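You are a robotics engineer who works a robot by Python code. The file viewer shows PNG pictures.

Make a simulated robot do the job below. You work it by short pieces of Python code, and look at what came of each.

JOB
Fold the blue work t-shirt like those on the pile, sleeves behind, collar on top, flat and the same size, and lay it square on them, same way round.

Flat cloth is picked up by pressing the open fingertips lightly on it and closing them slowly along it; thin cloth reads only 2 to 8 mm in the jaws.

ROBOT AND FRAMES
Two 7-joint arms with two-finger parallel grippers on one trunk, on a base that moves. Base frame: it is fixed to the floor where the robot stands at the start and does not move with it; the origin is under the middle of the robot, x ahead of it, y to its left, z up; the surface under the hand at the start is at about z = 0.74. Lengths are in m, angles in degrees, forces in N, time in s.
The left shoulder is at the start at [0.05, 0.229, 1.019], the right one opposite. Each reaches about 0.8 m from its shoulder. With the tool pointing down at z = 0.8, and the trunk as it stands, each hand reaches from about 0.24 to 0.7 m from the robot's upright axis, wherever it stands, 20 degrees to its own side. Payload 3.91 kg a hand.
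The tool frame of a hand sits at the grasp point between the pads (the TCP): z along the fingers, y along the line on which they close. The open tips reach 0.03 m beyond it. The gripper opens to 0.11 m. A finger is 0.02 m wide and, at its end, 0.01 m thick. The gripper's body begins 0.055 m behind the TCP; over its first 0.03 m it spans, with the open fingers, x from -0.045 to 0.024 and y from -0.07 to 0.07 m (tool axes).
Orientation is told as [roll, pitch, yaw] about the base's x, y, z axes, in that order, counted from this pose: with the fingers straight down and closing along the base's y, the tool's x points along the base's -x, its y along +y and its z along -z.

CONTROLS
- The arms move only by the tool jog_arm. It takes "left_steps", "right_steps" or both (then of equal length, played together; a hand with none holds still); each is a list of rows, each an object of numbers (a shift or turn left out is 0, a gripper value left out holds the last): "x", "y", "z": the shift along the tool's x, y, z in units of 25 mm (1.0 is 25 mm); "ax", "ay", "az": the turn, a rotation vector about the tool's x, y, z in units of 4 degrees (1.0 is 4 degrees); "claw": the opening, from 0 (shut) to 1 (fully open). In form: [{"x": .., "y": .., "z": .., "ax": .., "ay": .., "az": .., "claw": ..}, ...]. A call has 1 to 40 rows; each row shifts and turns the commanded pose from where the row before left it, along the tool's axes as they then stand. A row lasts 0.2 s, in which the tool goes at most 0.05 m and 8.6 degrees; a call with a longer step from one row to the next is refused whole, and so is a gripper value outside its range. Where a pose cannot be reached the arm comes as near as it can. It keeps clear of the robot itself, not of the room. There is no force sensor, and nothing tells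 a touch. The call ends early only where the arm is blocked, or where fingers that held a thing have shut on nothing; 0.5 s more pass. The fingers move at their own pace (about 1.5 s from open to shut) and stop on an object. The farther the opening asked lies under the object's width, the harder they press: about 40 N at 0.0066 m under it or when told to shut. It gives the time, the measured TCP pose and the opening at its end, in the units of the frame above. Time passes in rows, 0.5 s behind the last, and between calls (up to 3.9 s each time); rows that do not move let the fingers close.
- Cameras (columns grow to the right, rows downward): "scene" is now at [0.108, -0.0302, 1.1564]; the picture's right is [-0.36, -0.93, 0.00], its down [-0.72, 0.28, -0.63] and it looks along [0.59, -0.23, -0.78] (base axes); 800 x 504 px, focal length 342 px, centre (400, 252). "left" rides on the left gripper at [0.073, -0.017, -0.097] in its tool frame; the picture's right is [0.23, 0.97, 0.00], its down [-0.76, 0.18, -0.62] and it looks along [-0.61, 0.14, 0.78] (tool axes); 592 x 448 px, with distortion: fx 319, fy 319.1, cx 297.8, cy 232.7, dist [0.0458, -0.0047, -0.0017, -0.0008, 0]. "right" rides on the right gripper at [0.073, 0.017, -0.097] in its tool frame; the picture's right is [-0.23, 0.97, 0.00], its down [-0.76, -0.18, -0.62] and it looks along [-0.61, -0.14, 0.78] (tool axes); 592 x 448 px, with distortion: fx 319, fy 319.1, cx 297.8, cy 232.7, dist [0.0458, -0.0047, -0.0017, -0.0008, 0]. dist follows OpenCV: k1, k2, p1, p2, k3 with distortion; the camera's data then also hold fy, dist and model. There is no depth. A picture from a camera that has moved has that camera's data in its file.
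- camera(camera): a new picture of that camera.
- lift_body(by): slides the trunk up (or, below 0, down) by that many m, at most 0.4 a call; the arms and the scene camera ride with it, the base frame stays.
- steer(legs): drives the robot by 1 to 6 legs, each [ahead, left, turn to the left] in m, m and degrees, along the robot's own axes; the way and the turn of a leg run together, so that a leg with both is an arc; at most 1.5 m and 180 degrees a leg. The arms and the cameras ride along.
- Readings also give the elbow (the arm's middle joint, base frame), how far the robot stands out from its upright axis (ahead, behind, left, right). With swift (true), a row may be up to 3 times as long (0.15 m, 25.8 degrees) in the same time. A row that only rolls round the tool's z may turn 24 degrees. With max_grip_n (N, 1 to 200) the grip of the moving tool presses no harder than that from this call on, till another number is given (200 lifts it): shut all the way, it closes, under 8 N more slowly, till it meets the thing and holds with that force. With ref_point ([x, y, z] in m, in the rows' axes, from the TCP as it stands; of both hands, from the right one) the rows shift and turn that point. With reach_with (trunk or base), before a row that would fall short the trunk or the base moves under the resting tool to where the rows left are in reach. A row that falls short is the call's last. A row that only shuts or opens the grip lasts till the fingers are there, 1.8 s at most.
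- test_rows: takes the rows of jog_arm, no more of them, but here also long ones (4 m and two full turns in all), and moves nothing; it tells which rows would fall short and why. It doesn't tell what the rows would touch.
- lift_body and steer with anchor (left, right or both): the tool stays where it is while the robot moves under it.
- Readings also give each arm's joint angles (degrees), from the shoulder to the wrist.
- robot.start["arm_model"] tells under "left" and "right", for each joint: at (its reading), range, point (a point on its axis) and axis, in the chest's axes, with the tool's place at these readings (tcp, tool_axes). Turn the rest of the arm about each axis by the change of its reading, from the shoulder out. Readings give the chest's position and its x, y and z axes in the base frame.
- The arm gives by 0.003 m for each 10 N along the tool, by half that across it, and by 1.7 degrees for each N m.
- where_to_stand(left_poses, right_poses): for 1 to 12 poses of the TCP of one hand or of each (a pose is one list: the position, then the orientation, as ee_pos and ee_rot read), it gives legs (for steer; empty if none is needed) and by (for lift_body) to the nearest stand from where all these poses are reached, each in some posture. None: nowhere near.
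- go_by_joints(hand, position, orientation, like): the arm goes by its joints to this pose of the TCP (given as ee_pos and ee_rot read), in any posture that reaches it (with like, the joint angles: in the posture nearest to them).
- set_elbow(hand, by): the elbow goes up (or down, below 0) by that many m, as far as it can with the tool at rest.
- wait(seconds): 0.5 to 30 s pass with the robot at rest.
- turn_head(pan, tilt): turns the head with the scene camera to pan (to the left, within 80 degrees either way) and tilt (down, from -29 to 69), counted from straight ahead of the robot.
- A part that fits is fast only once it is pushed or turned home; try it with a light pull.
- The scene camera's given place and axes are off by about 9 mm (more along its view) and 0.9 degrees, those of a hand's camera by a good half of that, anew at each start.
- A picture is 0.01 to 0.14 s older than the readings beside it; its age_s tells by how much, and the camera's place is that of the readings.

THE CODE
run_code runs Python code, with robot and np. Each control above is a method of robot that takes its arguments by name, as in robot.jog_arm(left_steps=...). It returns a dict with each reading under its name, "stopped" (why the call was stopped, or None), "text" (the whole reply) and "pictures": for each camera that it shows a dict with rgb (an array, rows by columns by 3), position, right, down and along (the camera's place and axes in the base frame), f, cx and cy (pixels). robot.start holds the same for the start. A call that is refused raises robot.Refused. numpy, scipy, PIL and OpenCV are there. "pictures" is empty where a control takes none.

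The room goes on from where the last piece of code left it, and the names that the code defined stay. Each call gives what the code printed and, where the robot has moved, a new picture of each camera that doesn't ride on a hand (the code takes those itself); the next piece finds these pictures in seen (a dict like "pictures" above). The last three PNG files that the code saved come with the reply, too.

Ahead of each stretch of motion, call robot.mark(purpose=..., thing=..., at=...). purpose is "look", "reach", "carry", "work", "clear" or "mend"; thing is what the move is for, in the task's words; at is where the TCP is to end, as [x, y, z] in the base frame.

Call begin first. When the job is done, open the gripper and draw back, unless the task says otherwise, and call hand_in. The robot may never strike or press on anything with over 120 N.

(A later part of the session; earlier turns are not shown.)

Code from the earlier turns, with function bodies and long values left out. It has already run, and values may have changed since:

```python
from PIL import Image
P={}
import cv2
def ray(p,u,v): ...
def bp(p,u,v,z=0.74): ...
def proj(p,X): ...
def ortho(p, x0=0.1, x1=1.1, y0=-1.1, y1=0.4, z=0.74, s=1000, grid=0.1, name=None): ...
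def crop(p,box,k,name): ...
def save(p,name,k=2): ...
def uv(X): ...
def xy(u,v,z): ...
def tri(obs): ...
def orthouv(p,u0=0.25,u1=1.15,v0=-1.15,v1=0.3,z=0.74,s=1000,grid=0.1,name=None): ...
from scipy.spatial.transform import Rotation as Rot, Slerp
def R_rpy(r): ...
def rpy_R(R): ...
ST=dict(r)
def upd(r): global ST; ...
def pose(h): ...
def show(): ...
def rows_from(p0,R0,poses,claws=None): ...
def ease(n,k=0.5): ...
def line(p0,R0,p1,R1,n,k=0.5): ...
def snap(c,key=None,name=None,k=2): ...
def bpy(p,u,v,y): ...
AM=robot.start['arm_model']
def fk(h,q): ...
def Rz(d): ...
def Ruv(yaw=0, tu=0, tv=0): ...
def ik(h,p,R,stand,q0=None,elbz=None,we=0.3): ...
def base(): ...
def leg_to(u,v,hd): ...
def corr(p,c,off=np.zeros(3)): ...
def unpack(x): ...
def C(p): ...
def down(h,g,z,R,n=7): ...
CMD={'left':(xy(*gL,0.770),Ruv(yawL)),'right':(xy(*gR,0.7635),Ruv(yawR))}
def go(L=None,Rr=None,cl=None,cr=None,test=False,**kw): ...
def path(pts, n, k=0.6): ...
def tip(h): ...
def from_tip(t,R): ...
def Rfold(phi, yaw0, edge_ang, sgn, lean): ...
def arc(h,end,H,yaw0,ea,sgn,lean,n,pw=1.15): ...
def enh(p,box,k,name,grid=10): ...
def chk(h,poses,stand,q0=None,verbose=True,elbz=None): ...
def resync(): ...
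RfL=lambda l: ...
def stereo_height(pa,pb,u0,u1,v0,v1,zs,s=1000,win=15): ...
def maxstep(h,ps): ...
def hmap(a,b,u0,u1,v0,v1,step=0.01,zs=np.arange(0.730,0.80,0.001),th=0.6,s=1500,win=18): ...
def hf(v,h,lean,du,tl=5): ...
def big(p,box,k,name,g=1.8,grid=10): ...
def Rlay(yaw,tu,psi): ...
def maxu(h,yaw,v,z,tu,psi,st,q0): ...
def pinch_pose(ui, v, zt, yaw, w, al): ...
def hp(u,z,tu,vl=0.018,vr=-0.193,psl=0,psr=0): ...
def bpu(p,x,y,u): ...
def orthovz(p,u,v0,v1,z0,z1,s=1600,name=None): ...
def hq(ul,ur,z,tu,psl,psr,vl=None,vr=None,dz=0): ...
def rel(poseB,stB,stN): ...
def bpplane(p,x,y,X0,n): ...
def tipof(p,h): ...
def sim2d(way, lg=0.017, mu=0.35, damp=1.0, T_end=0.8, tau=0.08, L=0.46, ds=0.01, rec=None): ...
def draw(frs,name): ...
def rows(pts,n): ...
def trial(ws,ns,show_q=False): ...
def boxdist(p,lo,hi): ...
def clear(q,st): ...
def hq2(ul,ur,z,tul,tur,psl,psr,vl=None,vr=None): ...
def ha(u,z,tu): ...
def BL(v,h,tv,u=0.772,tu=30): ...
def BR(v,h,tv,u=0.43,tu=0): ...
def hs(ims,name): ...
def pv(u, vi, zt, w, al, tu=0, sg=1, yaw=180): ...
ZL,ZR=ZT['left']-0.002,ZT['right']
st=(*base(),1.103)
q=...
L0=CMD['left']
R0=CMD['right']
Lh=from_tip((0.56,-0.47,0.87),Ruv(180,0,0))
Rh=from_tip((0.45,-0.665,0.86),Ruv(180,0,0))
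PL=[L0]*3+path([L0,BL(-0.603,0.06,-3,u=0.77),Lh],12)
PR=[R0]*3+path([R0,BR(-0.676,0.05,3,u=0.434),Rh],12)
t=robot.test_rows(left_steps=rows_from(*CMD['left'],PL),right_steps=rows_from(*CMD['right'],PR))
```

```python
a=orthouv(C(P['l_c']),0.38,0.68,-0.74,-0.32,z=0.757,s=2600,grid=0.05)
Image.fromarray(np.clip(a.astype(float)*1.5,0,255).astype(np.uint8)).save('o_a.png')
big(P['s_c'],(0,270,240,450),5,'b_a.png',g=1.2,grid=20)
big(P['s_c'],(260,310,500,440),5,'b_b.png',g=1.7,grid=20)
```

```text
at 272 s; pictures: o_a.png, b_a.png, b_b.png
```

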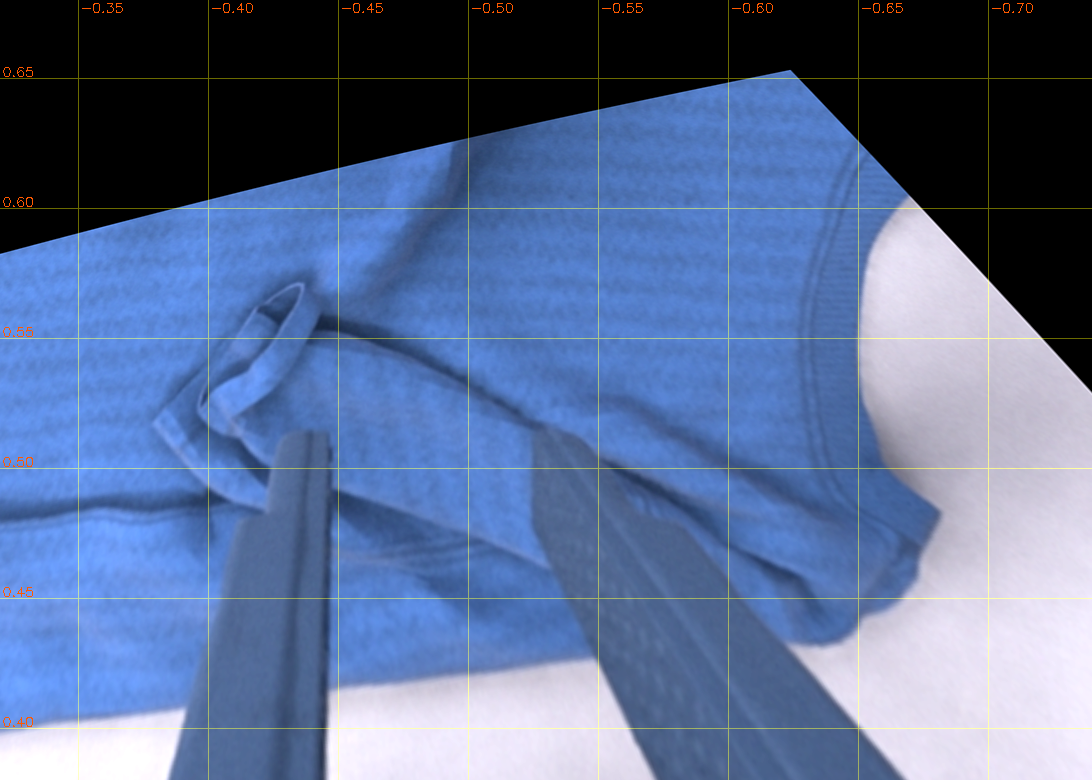

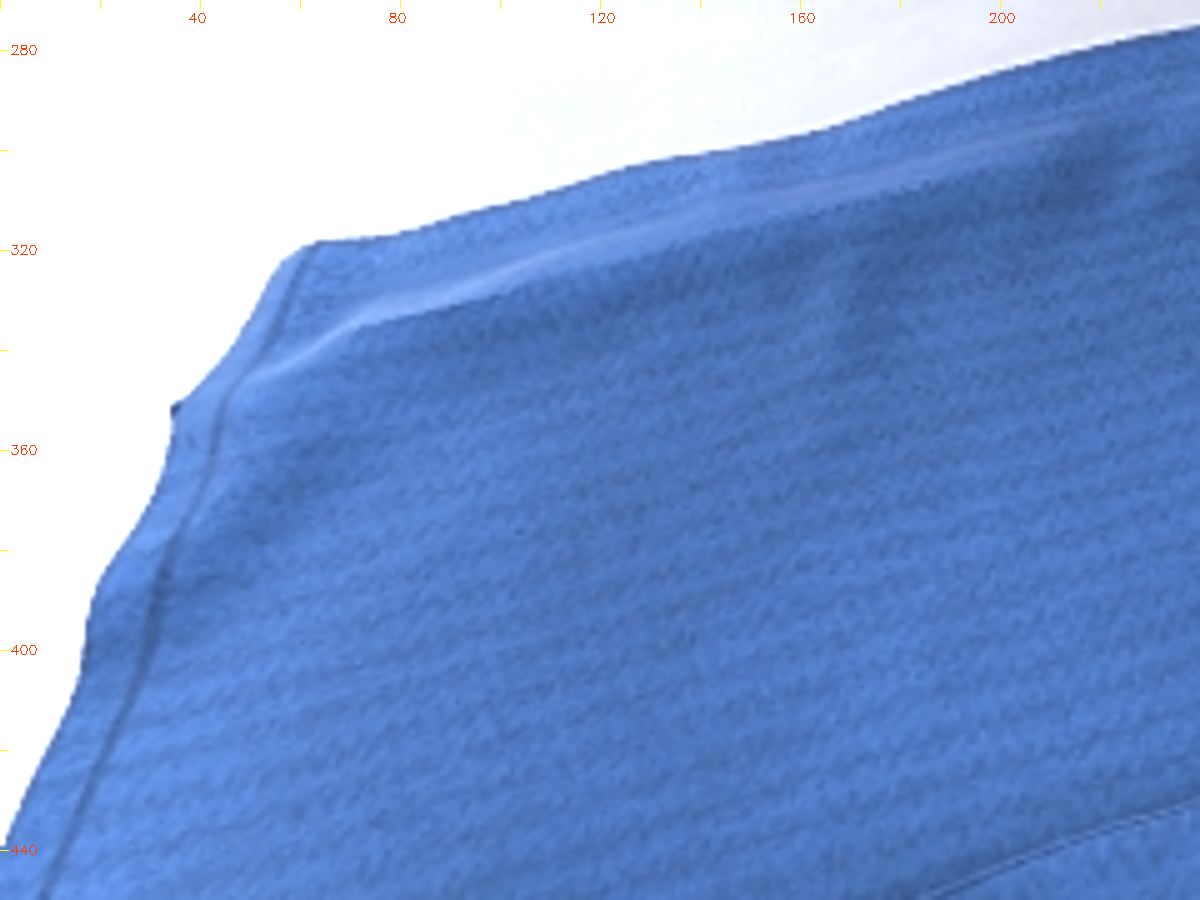

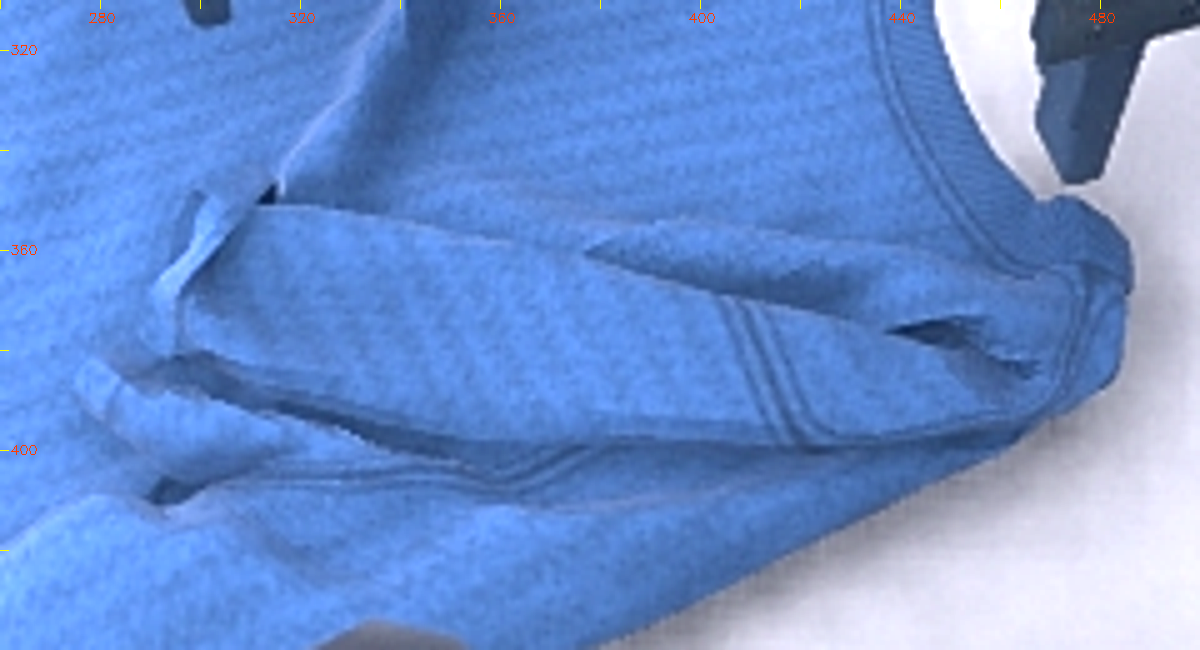

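```python
def RC(yaw,lean=0,side=0):
    # fingers lean toward the tool's +y by lean, toward its +x by side
    return Ruv(yaw)@Rot.from_rotvec(np.radians([0,side,0])).as_matrix()@Rot.from_rotvec(np.radians([-lean,0,0])).as_matrix()
def pe(pt,yaw,w,al,zt,ref=0,side=0):
    yh=np.array([-np.sin(np.radians(yaw)),np.cos(np.radians(yaw))]); a=np.radians(al)
    c=np.array(pt,float)-ref*(w/2)*np.cos(a)*yh
    return from_tip((c[0],c[1],zt+(w/2+0.008)*abs(np.sin(a))+0.009*abs(np.sin(np.radians(side)))),RC(yaw,al,side))
L0=CMD['left']; R0=CMD['right']
Lh=from_tip((0.735,-0.09,0.85),Ruv(90,0,0))
Rh=pe((0.4875,-0.4375),251,0.034,5,ZR+0.05,-1)
PL=path([L0,from_tip((0.63,-0.27,0.875),Ruv(135,0,0)),Lh],16)
PR=path([R0,from_tip((0.48,-0.55,0.85),Ruv(215,0,0)),Rh],16)
print(maxstep('left',PL),maxstep('right',PR))
t=robot.test_rows(left_steps=rows_from(*CMD['left'],PL),right_steps=rows_from(*CMD['right'],PR)); print(t['text'])
st=(*base(),1.103)
chk('left',PL[::5],st); chk('right',PR[::5],st)
print(AM['right']['range'],AM['left']['range'])
```

```text
(np.float64(0.0348), np.float64(7.5)) (np.float64(0.0194), np.float64(6.0))
every row is in reach
left [ 0.563 -0.457  0.901] [ 89.  28. -91. 107. -91.  89.  86.] 0.0 0.0 [ 0.53 -0.16  1.1 ]
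left [ 0.604 -0.334  0.905] [ 90.  48. -91. 110. -91.  89.  41.] 0.0 0.0 [ 0.49 -0.06  1.1 ]
left [ 0.675 -0.181  0.898] [ 89.  63. -91.  94. -91.  88. -26.] 0.0 0.0 [ 0.44 -0.    1.1 ]
left [ 0.735 -0.09   0.88 ] [ 87.  60. -92.  70. -90.  86. -71.] 0.0 0.0 [ 0.45 -0.01  1.09]
right [ 0.452 -0.657  0.89 ] [  97.   47. -103.  130.  -91.   81.   71.] 0.0 0.0 [ 0.35 -0.93  1.13]
right [ 0.472 -0.585  0.885] [  96.   31. -101.  122.  -90.   80.   57.] 0.0 0.0 [ 0.41 -0.87  1.13]
right [ 0.492 -0.495  0.858] [  93.   12. -103.  109.  -94.   79.   36.] 0.0 0.0 [ 0.45 -0.78  1.11]
right [ 0.501 -0.442  0.819] [  89.    1. -107.  100.  -99.   76.   21.] 0.0 0.0 [ 0.47 -0.72  1.09]
[[-66.0, 170.0], [-23.0, 147.0], [-147.0, 147.0], [2.0, 144.0], [-164.0, 164.0], [-115.0, 115.0], [-172.0, 172.0]] [[-66.0, 170.0], [-23.0, 147.0], [-147.0, 147.0], [2.0, 144.0], [-164.0, 164.0], [-115.0, 115.0], [-172.0, 172.0]]
at 272 s; pictures: scene
```

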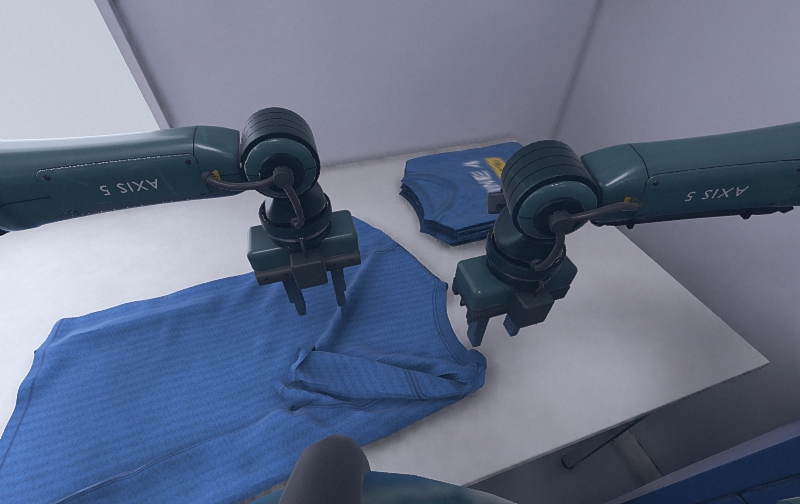

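```python
robot.mark(purpose='reach',thing='near sleeve of the blue t-shirt',at=list(map(float,Rh[0])))
r=go(PL,PR,cl=0.40,cr=0.034/0.11)
s=snap('scene','s_d'); r=snap('right','r_d','r_b.png',2); l=snap('left','l_d','l_b.png',2)
a=orthouv(C(P['s_d']),0.3,1.05,-0.8,0.1,z=0.742,s=1200,grid=0.05,name='o_a.png')
```

```text
left uv [ 0.7352 -0.0909  0.8792] rot [0.0, 0.1, 97.0] w 0.044 q [86.1, 60.5, -90.3, 70.4, -90.5, 85.9, -70.5] elb [ 0.446 -0.009  1.091]
right uv [ 0.5013 -0.4431  0.8192] rot [5.0, 0.1, -102.0] w 0.034 q [88.8, 0.9, -106.1, 100.2, -99.0, 76.0, 20.7] elb [ 0.468 -0.726  1.091]
t 275.5 base uv [ 0.1467 -0.4543] head -2.5 chest [ 0.149  -0.4554  1.1027] out [0.58, 0.3, 0.55, 0.3] stopped None
left meas-cmd [ 0.0002 -0.0009 -0.0008] 0.1
right meas-cmd [ 0.0003 -0.0009  0.0006] 0.1
at 275 s; pictures: scene, r_b.png, l_b.png, o_a.png
```

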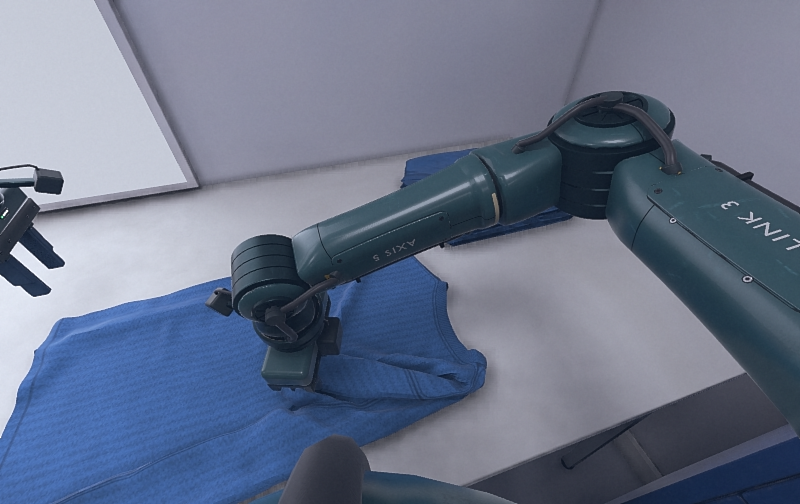

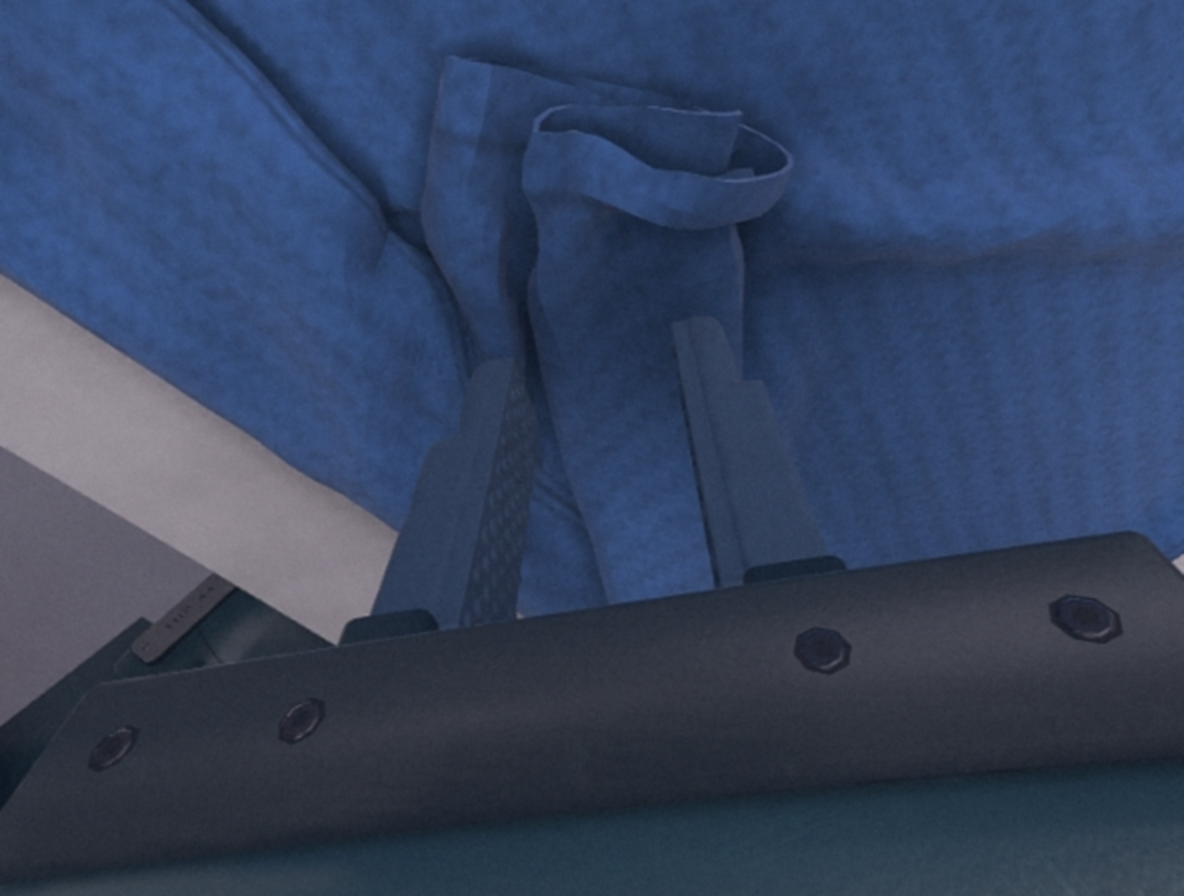

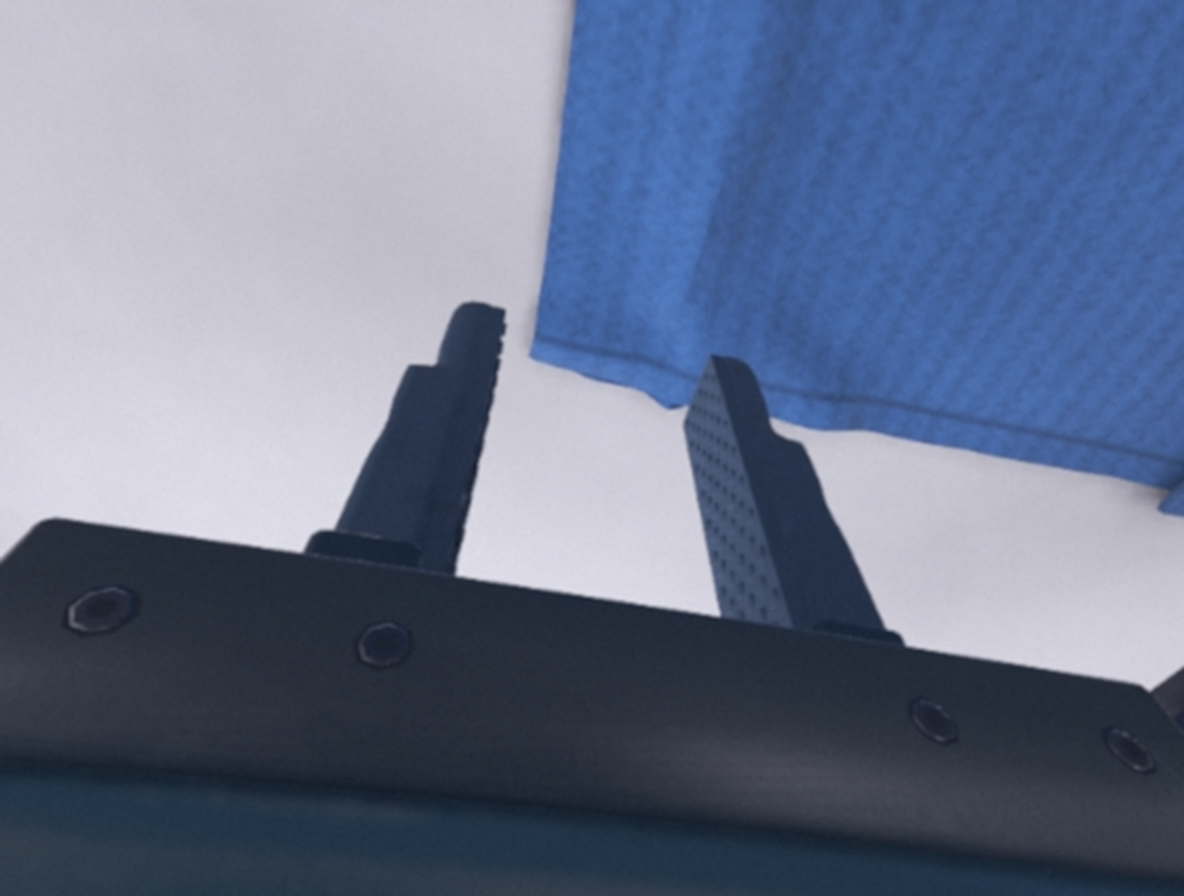

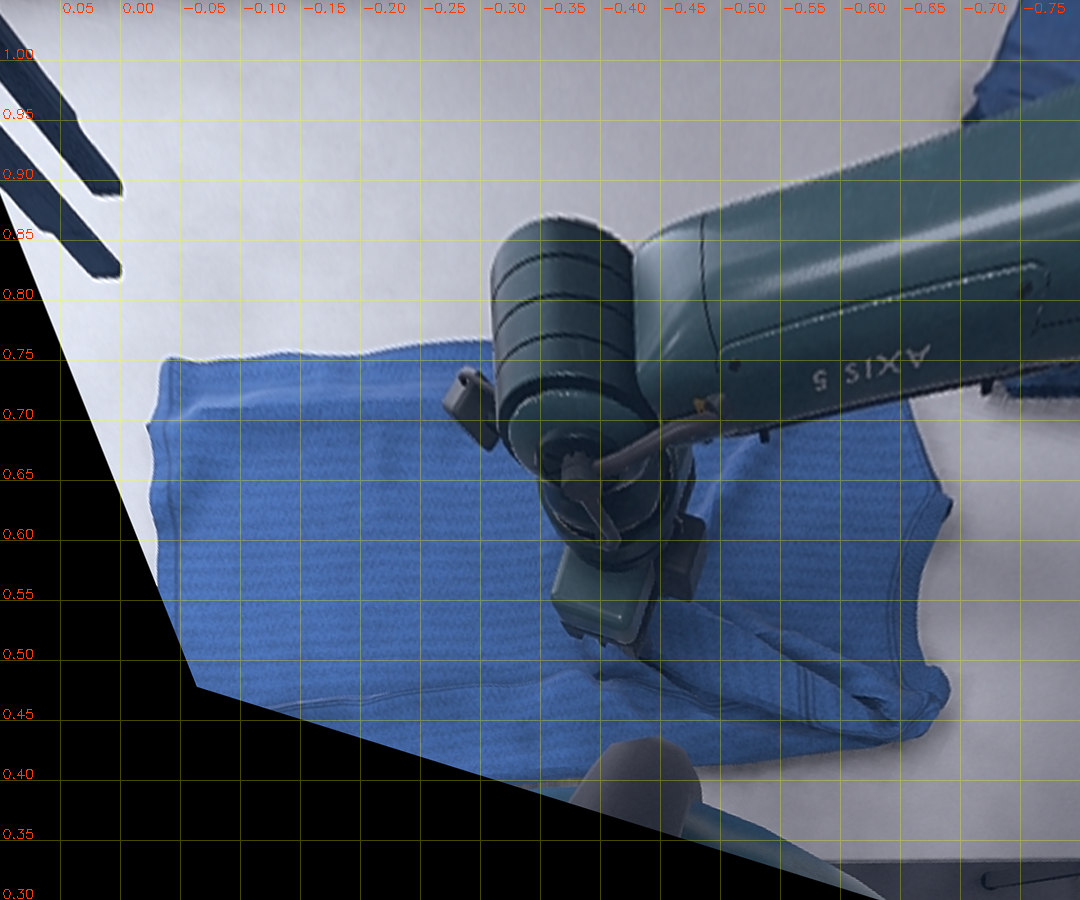

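```python
print(tri([(C(P['r_d']),450/2,57/2),(C(P['l_c']),338/2,263/2)]))
print(tri([(C(P['r_d']),535/2,122/2),(C(P['l_c']),387/2,255/2)]))
print(tri([(C(P['r_d']),792/2,160/2),(C(P['l_c']),510/2,150/2)]))
a=orthouv(C(P['r_d']),0.42,0.62,-0.54,-0.34,z=0.749,s=4000,grid=0.025)
b=orthouv(C(P['l_d']),0.42,0.82,-0.22,0.04,z=0.746,s=2000,grid=0.05)
hs([np.clip(a*1.7,0,255).astype(np.uint8),np.clip(b*1.2,0,255).astype(np.uint8)],'o_a.png')
```

```text
(array([ 0.55256719, -0.31296392,  0.7469106 ]), [array([ 0.6, -8.2]), array([2.7, 3.4])])
(array([ 0.56381157, -0.33118452,  0.75057304]), [array([ 1.4, -8.5]), array([2.8, 4.1])])
(array([ 0.61581384, -0.36606377,  0.75045685]), [array([ 2.9, -8.5]), array([3. , 5.2])])
at 275 s; pictures: o_a.png
```

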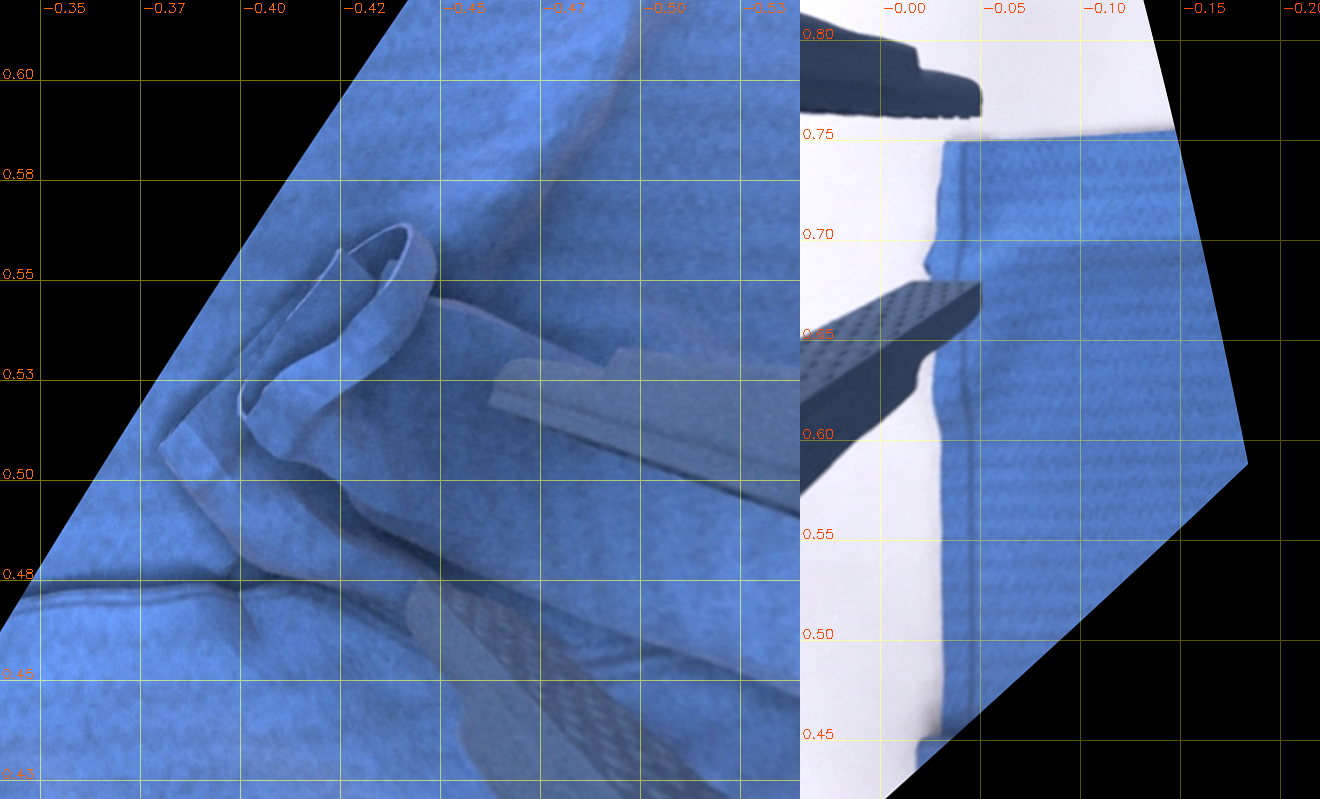

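```python
pt=(0.478,-0.4395); yw=244
G0=pe(pt,yw,0.034,5,ZR+0.005,-1)
robot.mark(purpose='reach',thing='near sleeve of the blue t-shirt',at=list(map(float,G0[0])))
PR=line(*CMD['right'],*G0,6)
r=go(Rr=PR,cr=0.034/0.11)
r=snap('right','r_e','r_b.png',2)
```

```text
left uv [ 0.7353 -0.0912  0.8794] rot [0.0, 0.1, 97.1] w 0.044 q [86.1, 60.5, -90.3, 70.4, -90.5, 85.9, -70.4] elb [ 0.447 -0.009  1.091]
right uv [ 0.4921 -0.4468  0.775 ] rot [4.9, 0.0, -109.1] w 0.034 q [84.1, 0.2, -110.1, 98.9, -104.0, 73.6, 29.3] elb [ 0.466 -0.723  1.064]
t 277.0 base uv [ 0.1467 -0.4543] head -2.5 chest [ 0.1489 -0.4554  1.1028] out [0.58, 0.3, 0.55, 0.3] stopped None
right meas-cmd [ 0.0012 -0.001   0.0014] 0.1
at 277 s; pictures: scene, r_b.png
```

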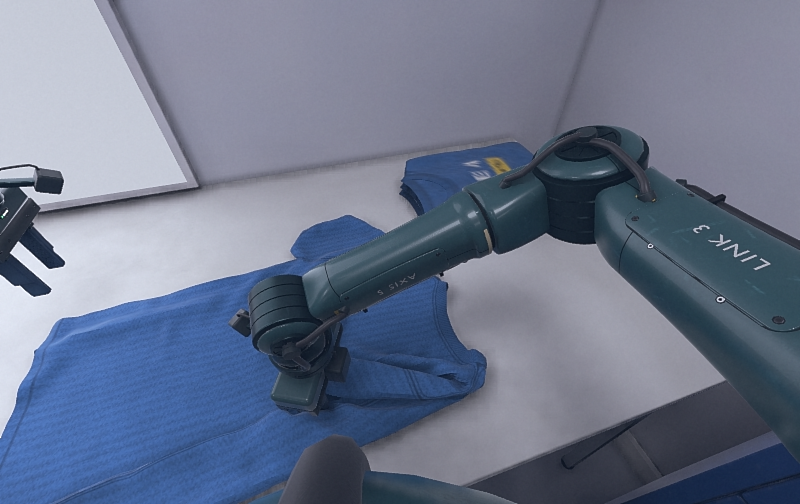

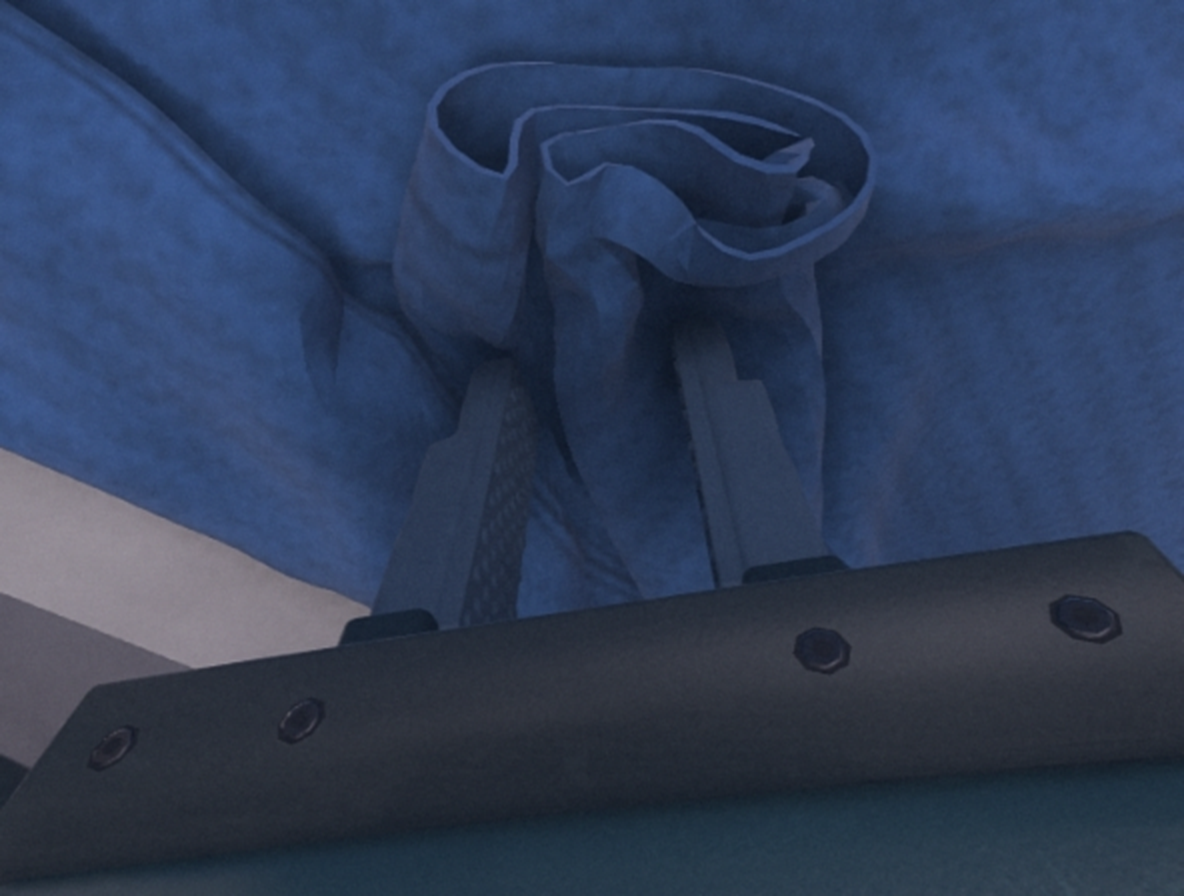

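```python
ws=[0.028,0.022,0.016,0.010,0.004,0.004]
PR=[pe(pt,yw,w,5,ZR+0.0055+0.001*i/5,-1) for i,w in enumerate(ws)]
cr=[0.034/0.11]+[w/0.11 for w in ws[:-2]]+[0.0]
PR+= [PR[-1]]*2; cr+=[0,0]
up=pe((0.492,-0.444),yw-3,0.004,0,ZR+0.036,0)
PR+=line(*PR[-1],*up,4); cr+=[0]*4
r=go(Rr=PR,cr=cr)
r=snap('right','r_e','r_b.png',2)
```

```text
left uv [ 0.7353 -0.0911  0.8793] rot [0.0, 0.1, 97.1] w 0.044 q [86.1, 60.5, -90.3, 70.4, -90.5, 85.9, -70.4] elb [ 0.447 -0.009  1.091]
right uv [ 0.493  -0.4447  0.8039] rot [0.2, -0.2, -112.0] w 0.0032 q [85.3, 2.1, -105.4, 98.7, -97.2, 75.6, 27.7] elb [ 0.466 -0.733  1.072]
t 282.3 base uv [ 0.1467 -0.4543] head -2.5 chest [ 0.149  -0.4554  1.1027] out [0.58, 0.3, 0.55, 0.3] stopped None
right meas-cmd [ 0.001  -0.0007  0.0014] 0.3
at 282 s; pictures: scene, r_b.png
```

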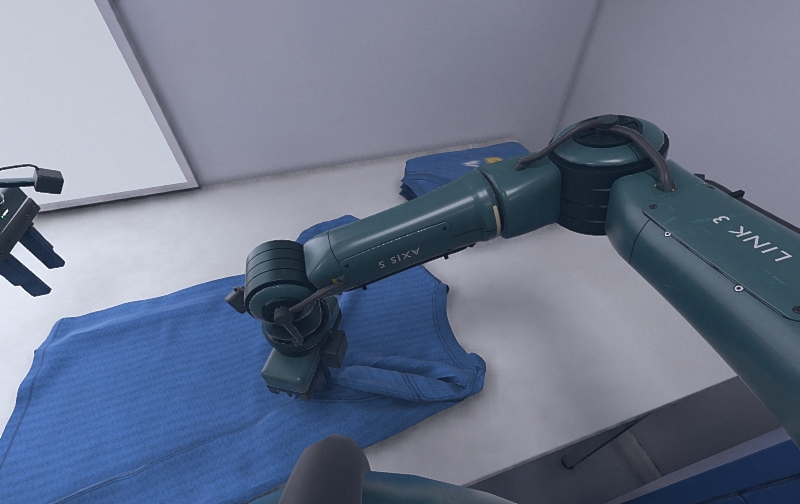

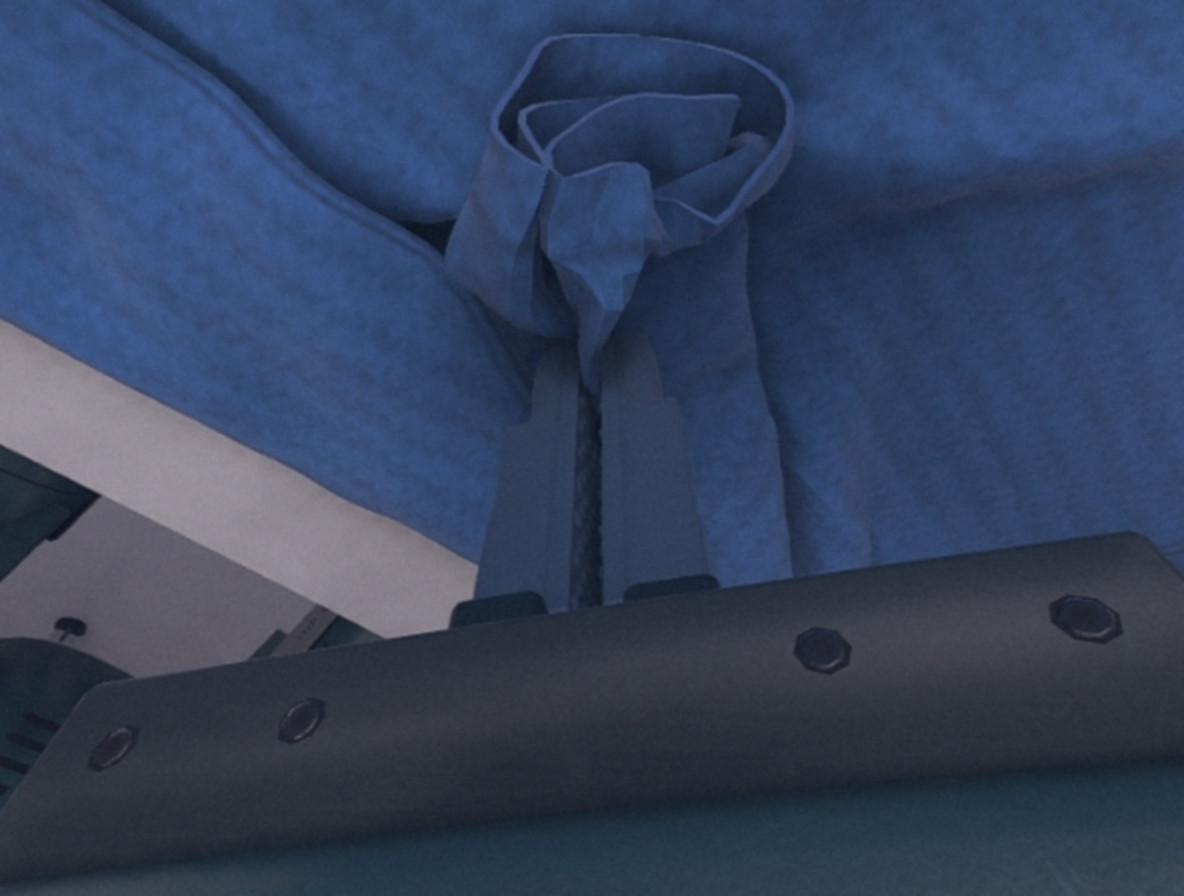

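```python
mid=pe((0.545,-0.468),234,0.004,-15,ZR+0.05,0)
robot.mark(purpose='work',thing='near sleeve of the blue t-shirt, spread on the back',at=list(map(float,pe((0.595,-0.495),225,0.004,-40,ZR+0.01,0)[0])))
PR=path([CMD['right'],pe((0.515,-0.455),238,0.004,-6,ZR+0.05,0),mid],5)
r=go(Rr=PR)
r=snap('right','r_e','r_b.png',2); s=snap('scene','s_e')
big(P['s_e'],(220,280,500,470),4,'b_b.png',g=1.6,grid=20)
```

```text
left uv [ 0.7352 -0.0911  0.8794] rot [0.0, 0.1, 97.1] w 0.044 q [86.1, 60.5, -90.3, 70.4, -90.5, 85.9, -70.4] elb [ 0.447 -0.009  1.091]
right uv [ 0.5514 -0.4737  0.8187] rot [-14.9, 0.2, -118.9] w 0.0032 q [81.8, 8.6, -97.9, 84.0, -82.3, 77.1, 9.9] elb [ 0.457 -0.767  1.056]
t 283.8 base uv [ 0.1467 -0.4543] head -2.5 chest [ 0.1489 -0.4553  1.1027] out [0.58, 0.3, 0.55, 0.32] stopped None
right meas-cmd [ 0.0001 -0.0012  0.0006] 0.2
at 284 s; pictures: scene, r_b.png, b_b.png
```

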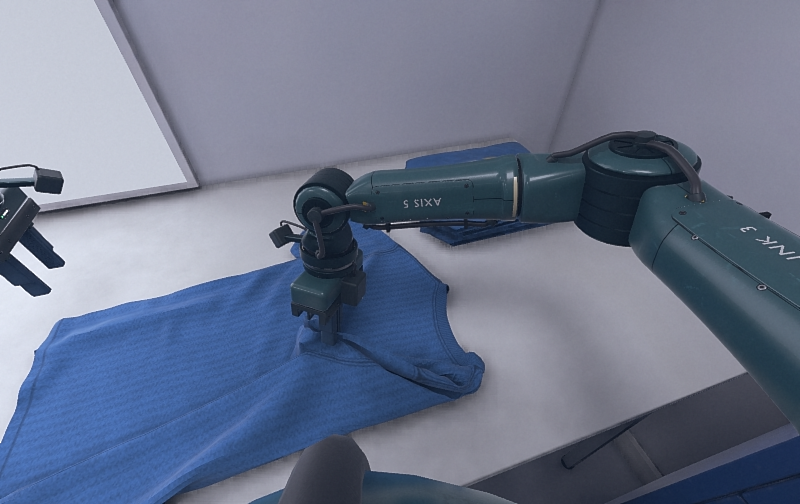

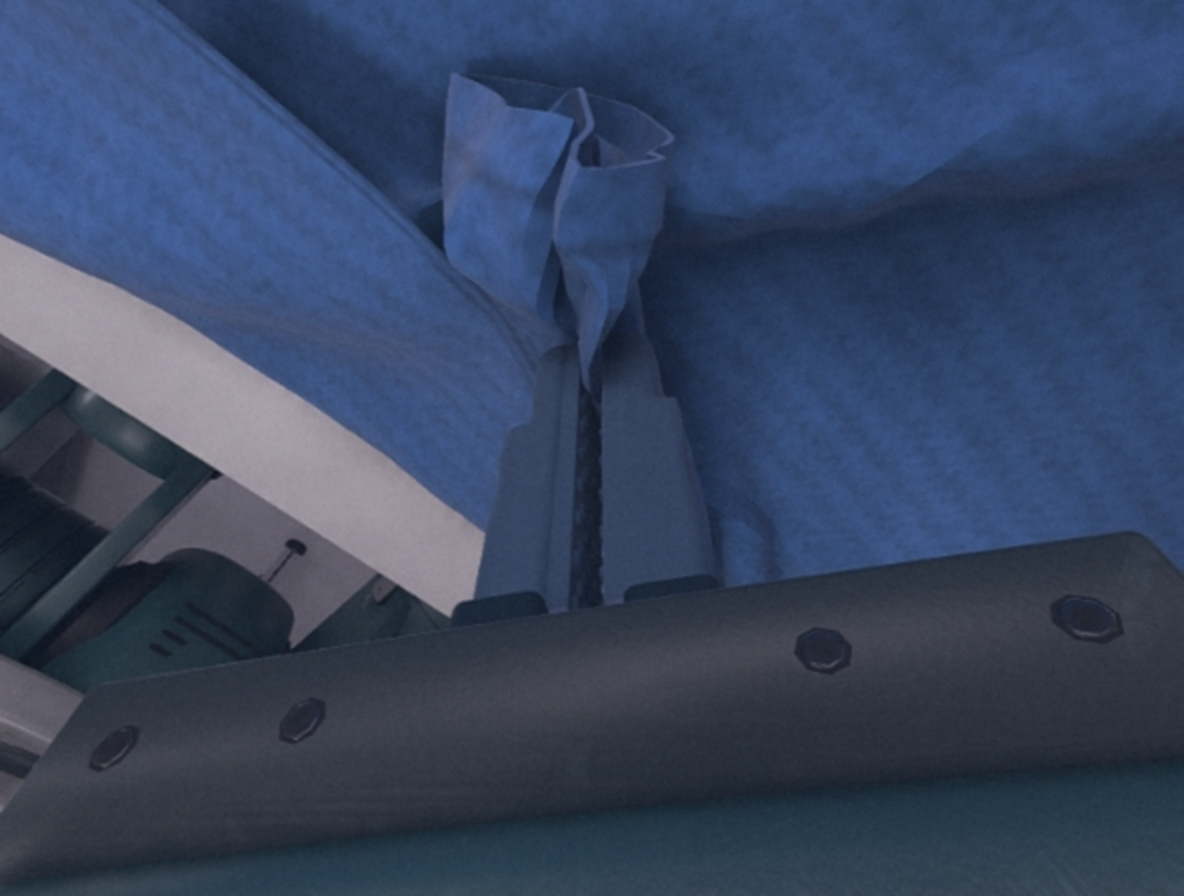

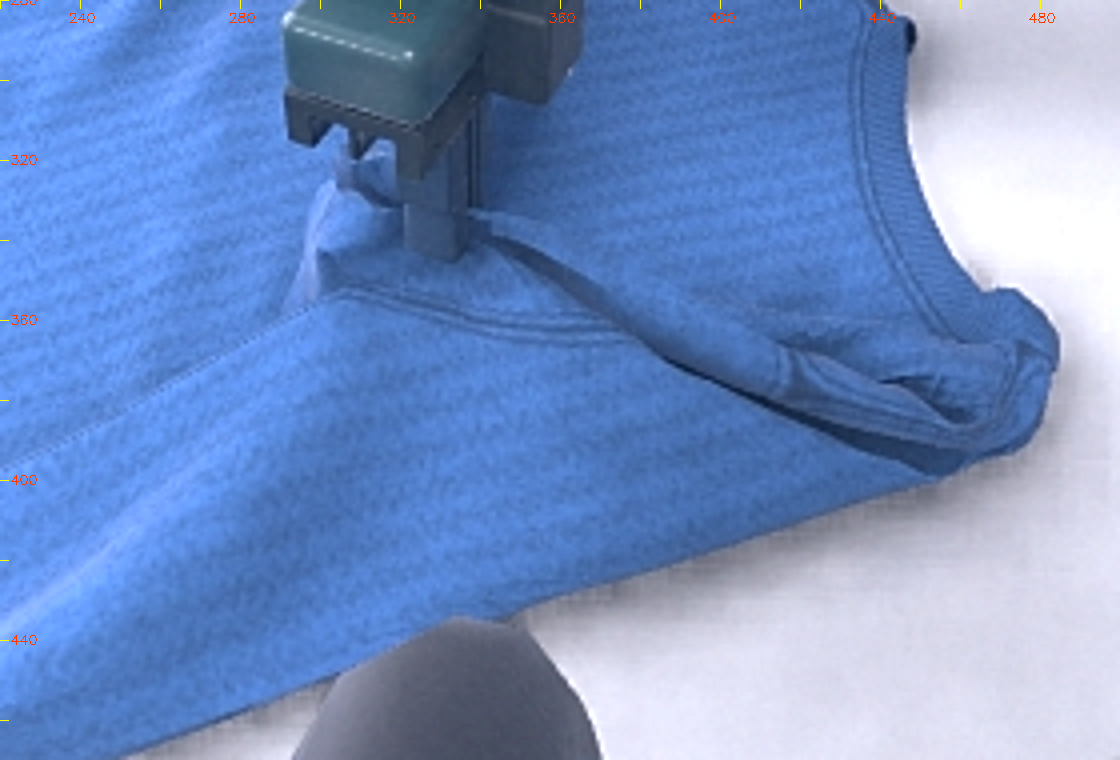

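```python
a=orthouv(C(P['s_e']),0.3,1.0,-0.8,0.1,z=0.742,s=1200,grid=0.05,name='o_a.png')
l=snap('left','l_e','l_b.png',1)
```

```text
at 284 s; pictures: o_a.png, l_b.png
```

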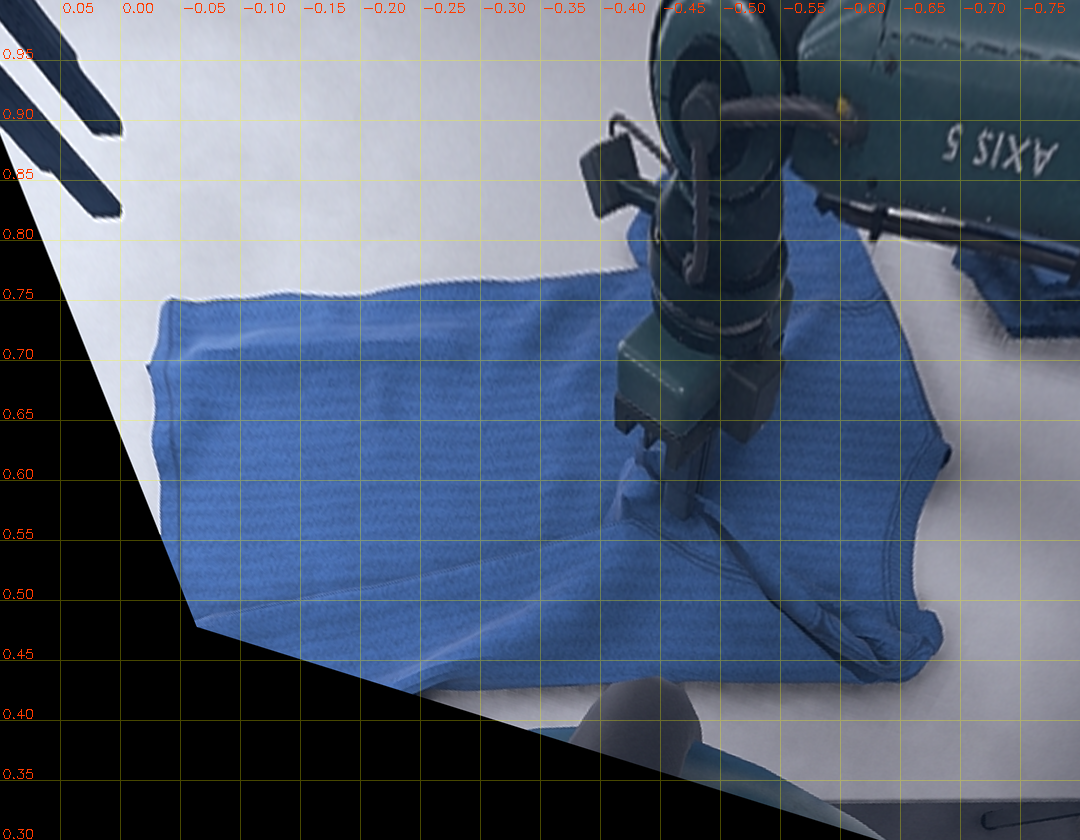

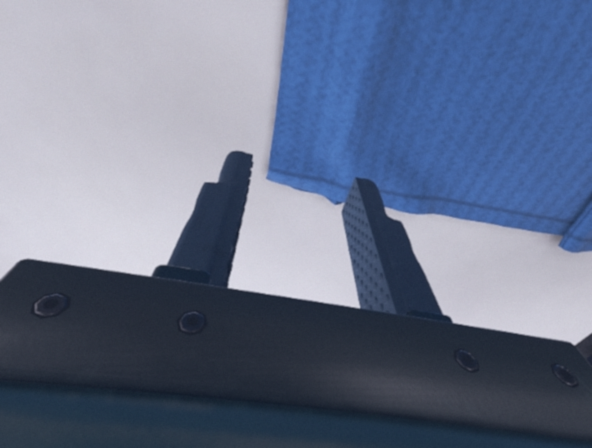

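```python
dn=pe((0.492,-0.445),244,0.004,8,ZR+0.016,0)
robot.mark(purpose='mend',thing='near sleeve of the blue t-shirt, set back to grip its tip alone',at=list(map(float,dn[0])))
PR=path([CMD['right'],pe((0.522,-0.458),239,0.004,-3,ZR+0.032,0),dn],6)
cr=[0]*6
up=pe((0.492,-0.445),244,0.004,4,ZR+0.065,0)
PR+=[dn]*2+line(*dn,*up,5); cr+=[0.15,0.22]+[0.26]*5
r=go(Rr=PR,cr=cr)
r=snap('right','r_f','r_b.png',2); s=snap('scene','s_f')
a=orthouv(C(P['r_f']),0.42,0.62,-0.54,-0.34,z=0.752,s=4000,grid=0.025)
Image.fromarray(np.clip(a*1.7,0,255).astype(np.uint8)).save('o_a.png')
```

```text
left uv [ 0.7353 -0.0912  0.8793] rot [0.0, 0.1, 97.1] w 0.044 q [86.1, 60.5, -90.3, 70.4, -90.5, 85.9, -70.4] elb [ 0.447 -0.009  1.091]
right uv [ 0.4913 -0.4453  0.8335] rot [4.0, 0.0, -108.9] w 0.0292 q [89.9, 1.6, -104.5, 102.5, -96.9, 77.8, 28.4] elb [ 0.468 -0.73   1.097]
t 287.4 base uv [ 0.1467 -0.4543] head -2.5 chest [ 0.149  -0.4555  1.103 ] out [0.58, 0.3, 0.55, 0.3] stopped None
right meas-cmd [ 0.0012 -0.0012  0.0014] 0.1
at 287 s; pictures: scene, r_b.png, o_a.png
```

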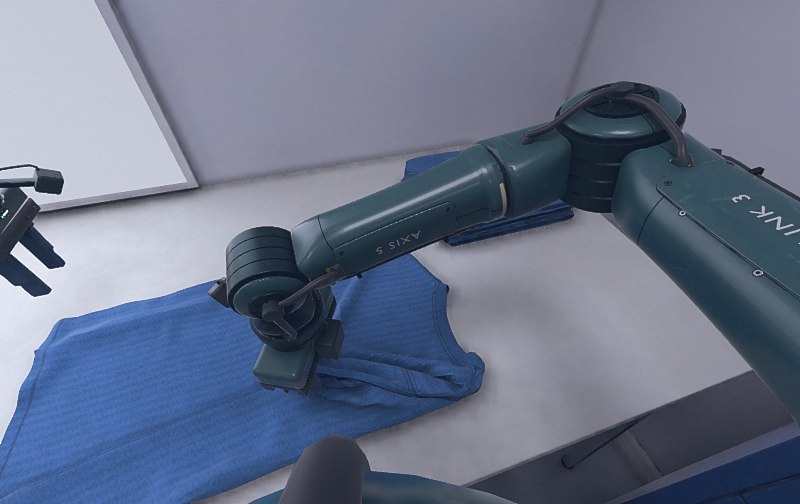

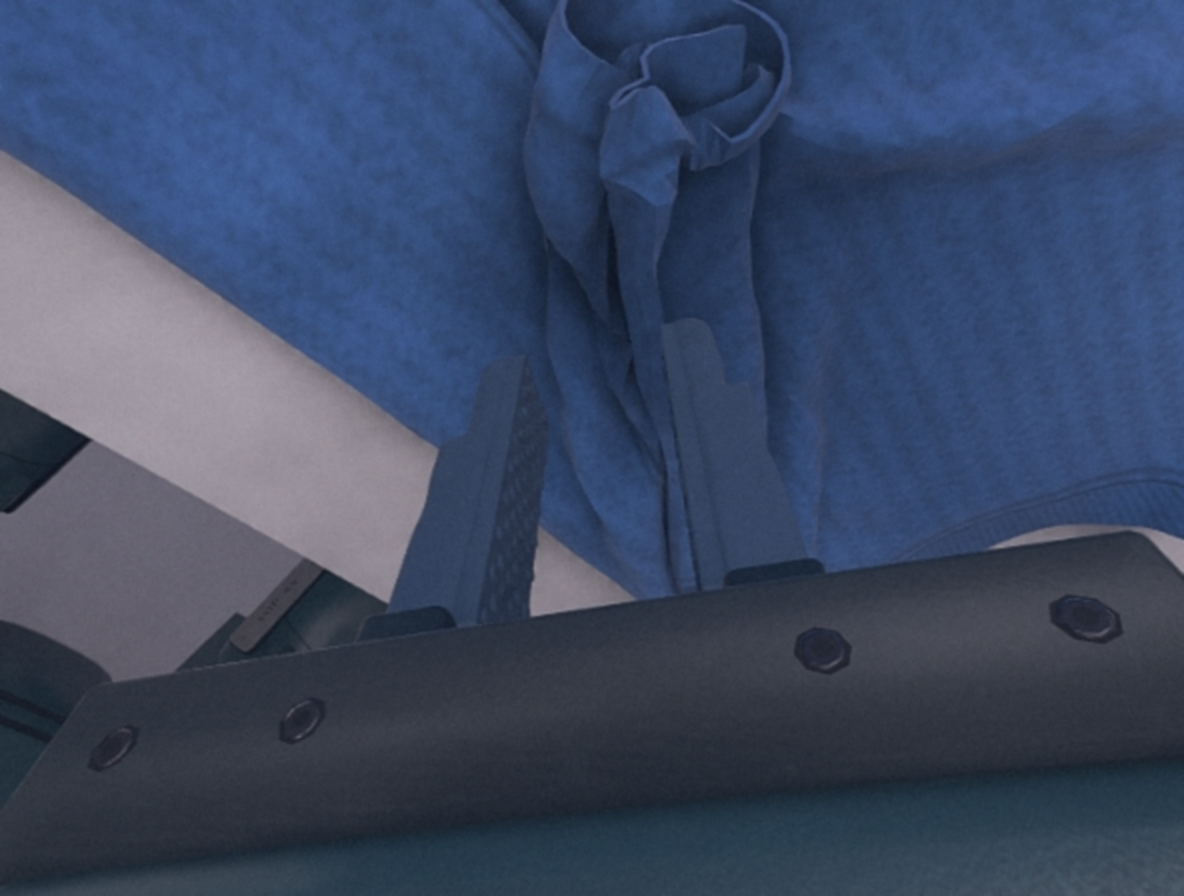

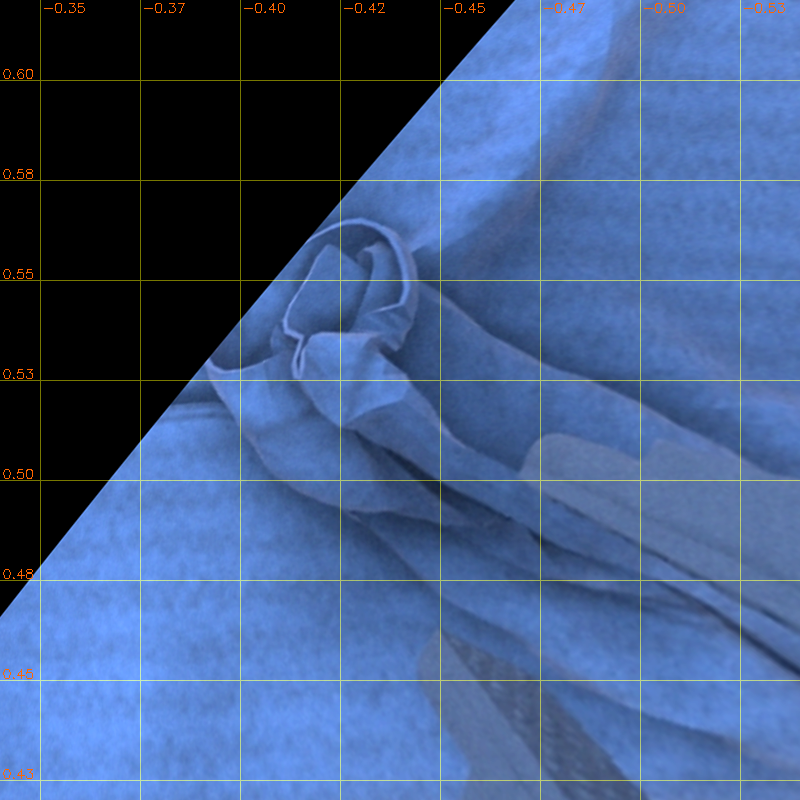

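```python
hv=pe((0.514,-0.425),238,0.026,0,ZR+0.047,0)
robot.mark(purpose='reach',thing='cuff tip of the near sleeve',at=list(map(float,hv[0])))
r=go(Rr=line(*CMD['right'],*hv,4),cr=0.026/0.11)
r=snap('right','r_g')
A=np.clip(cv2.resize(P['r_f']['rgb'][0:230,220:450],None,fx=3,fy=3,interpolation=cv2.INTER_CUBIC)*2.0,0,255).astype(np.uint8)
B=np.clip(cv2.resize(P['r_g']['rgb'][0:230,190:420],None,fx=3,fy=3,interpolation=cv2.INTER_CUBIC)*2.0,0,255).astype(np.uint8)
hs([A,B],'o_a.png')
```

```text
left uv [ 0.7353 -0.0913  0.8794] rot [0.0, 0.1, 97.0] w 0.044 q [86.1, 60.5, -90.3, 70.4, -90.5, 85.9, -70.4] elb [ 0.447 -0.009  1.091]
right uv [ 0.5146 -0.4259  0.8141] rot [0.0, -0.1, -115.1] w 0.0262 q [86.0, -1.5, -104.0, 91.8, -94.4, 76.4, 26.8] elb [ 0.469 -0.713  1.077]
t 288.6 base uv [ 0.1467 -0.4543] head -2.5 chest [ 0.1489 -0.4555  1.103 ] out [0.58, 0.3, 0.55, 0.3] stopped None
right meas-cmd [ 0.0006 -0.0009  0.0006] 0.1
at 289 s; pictures: scene, o_a.png
```

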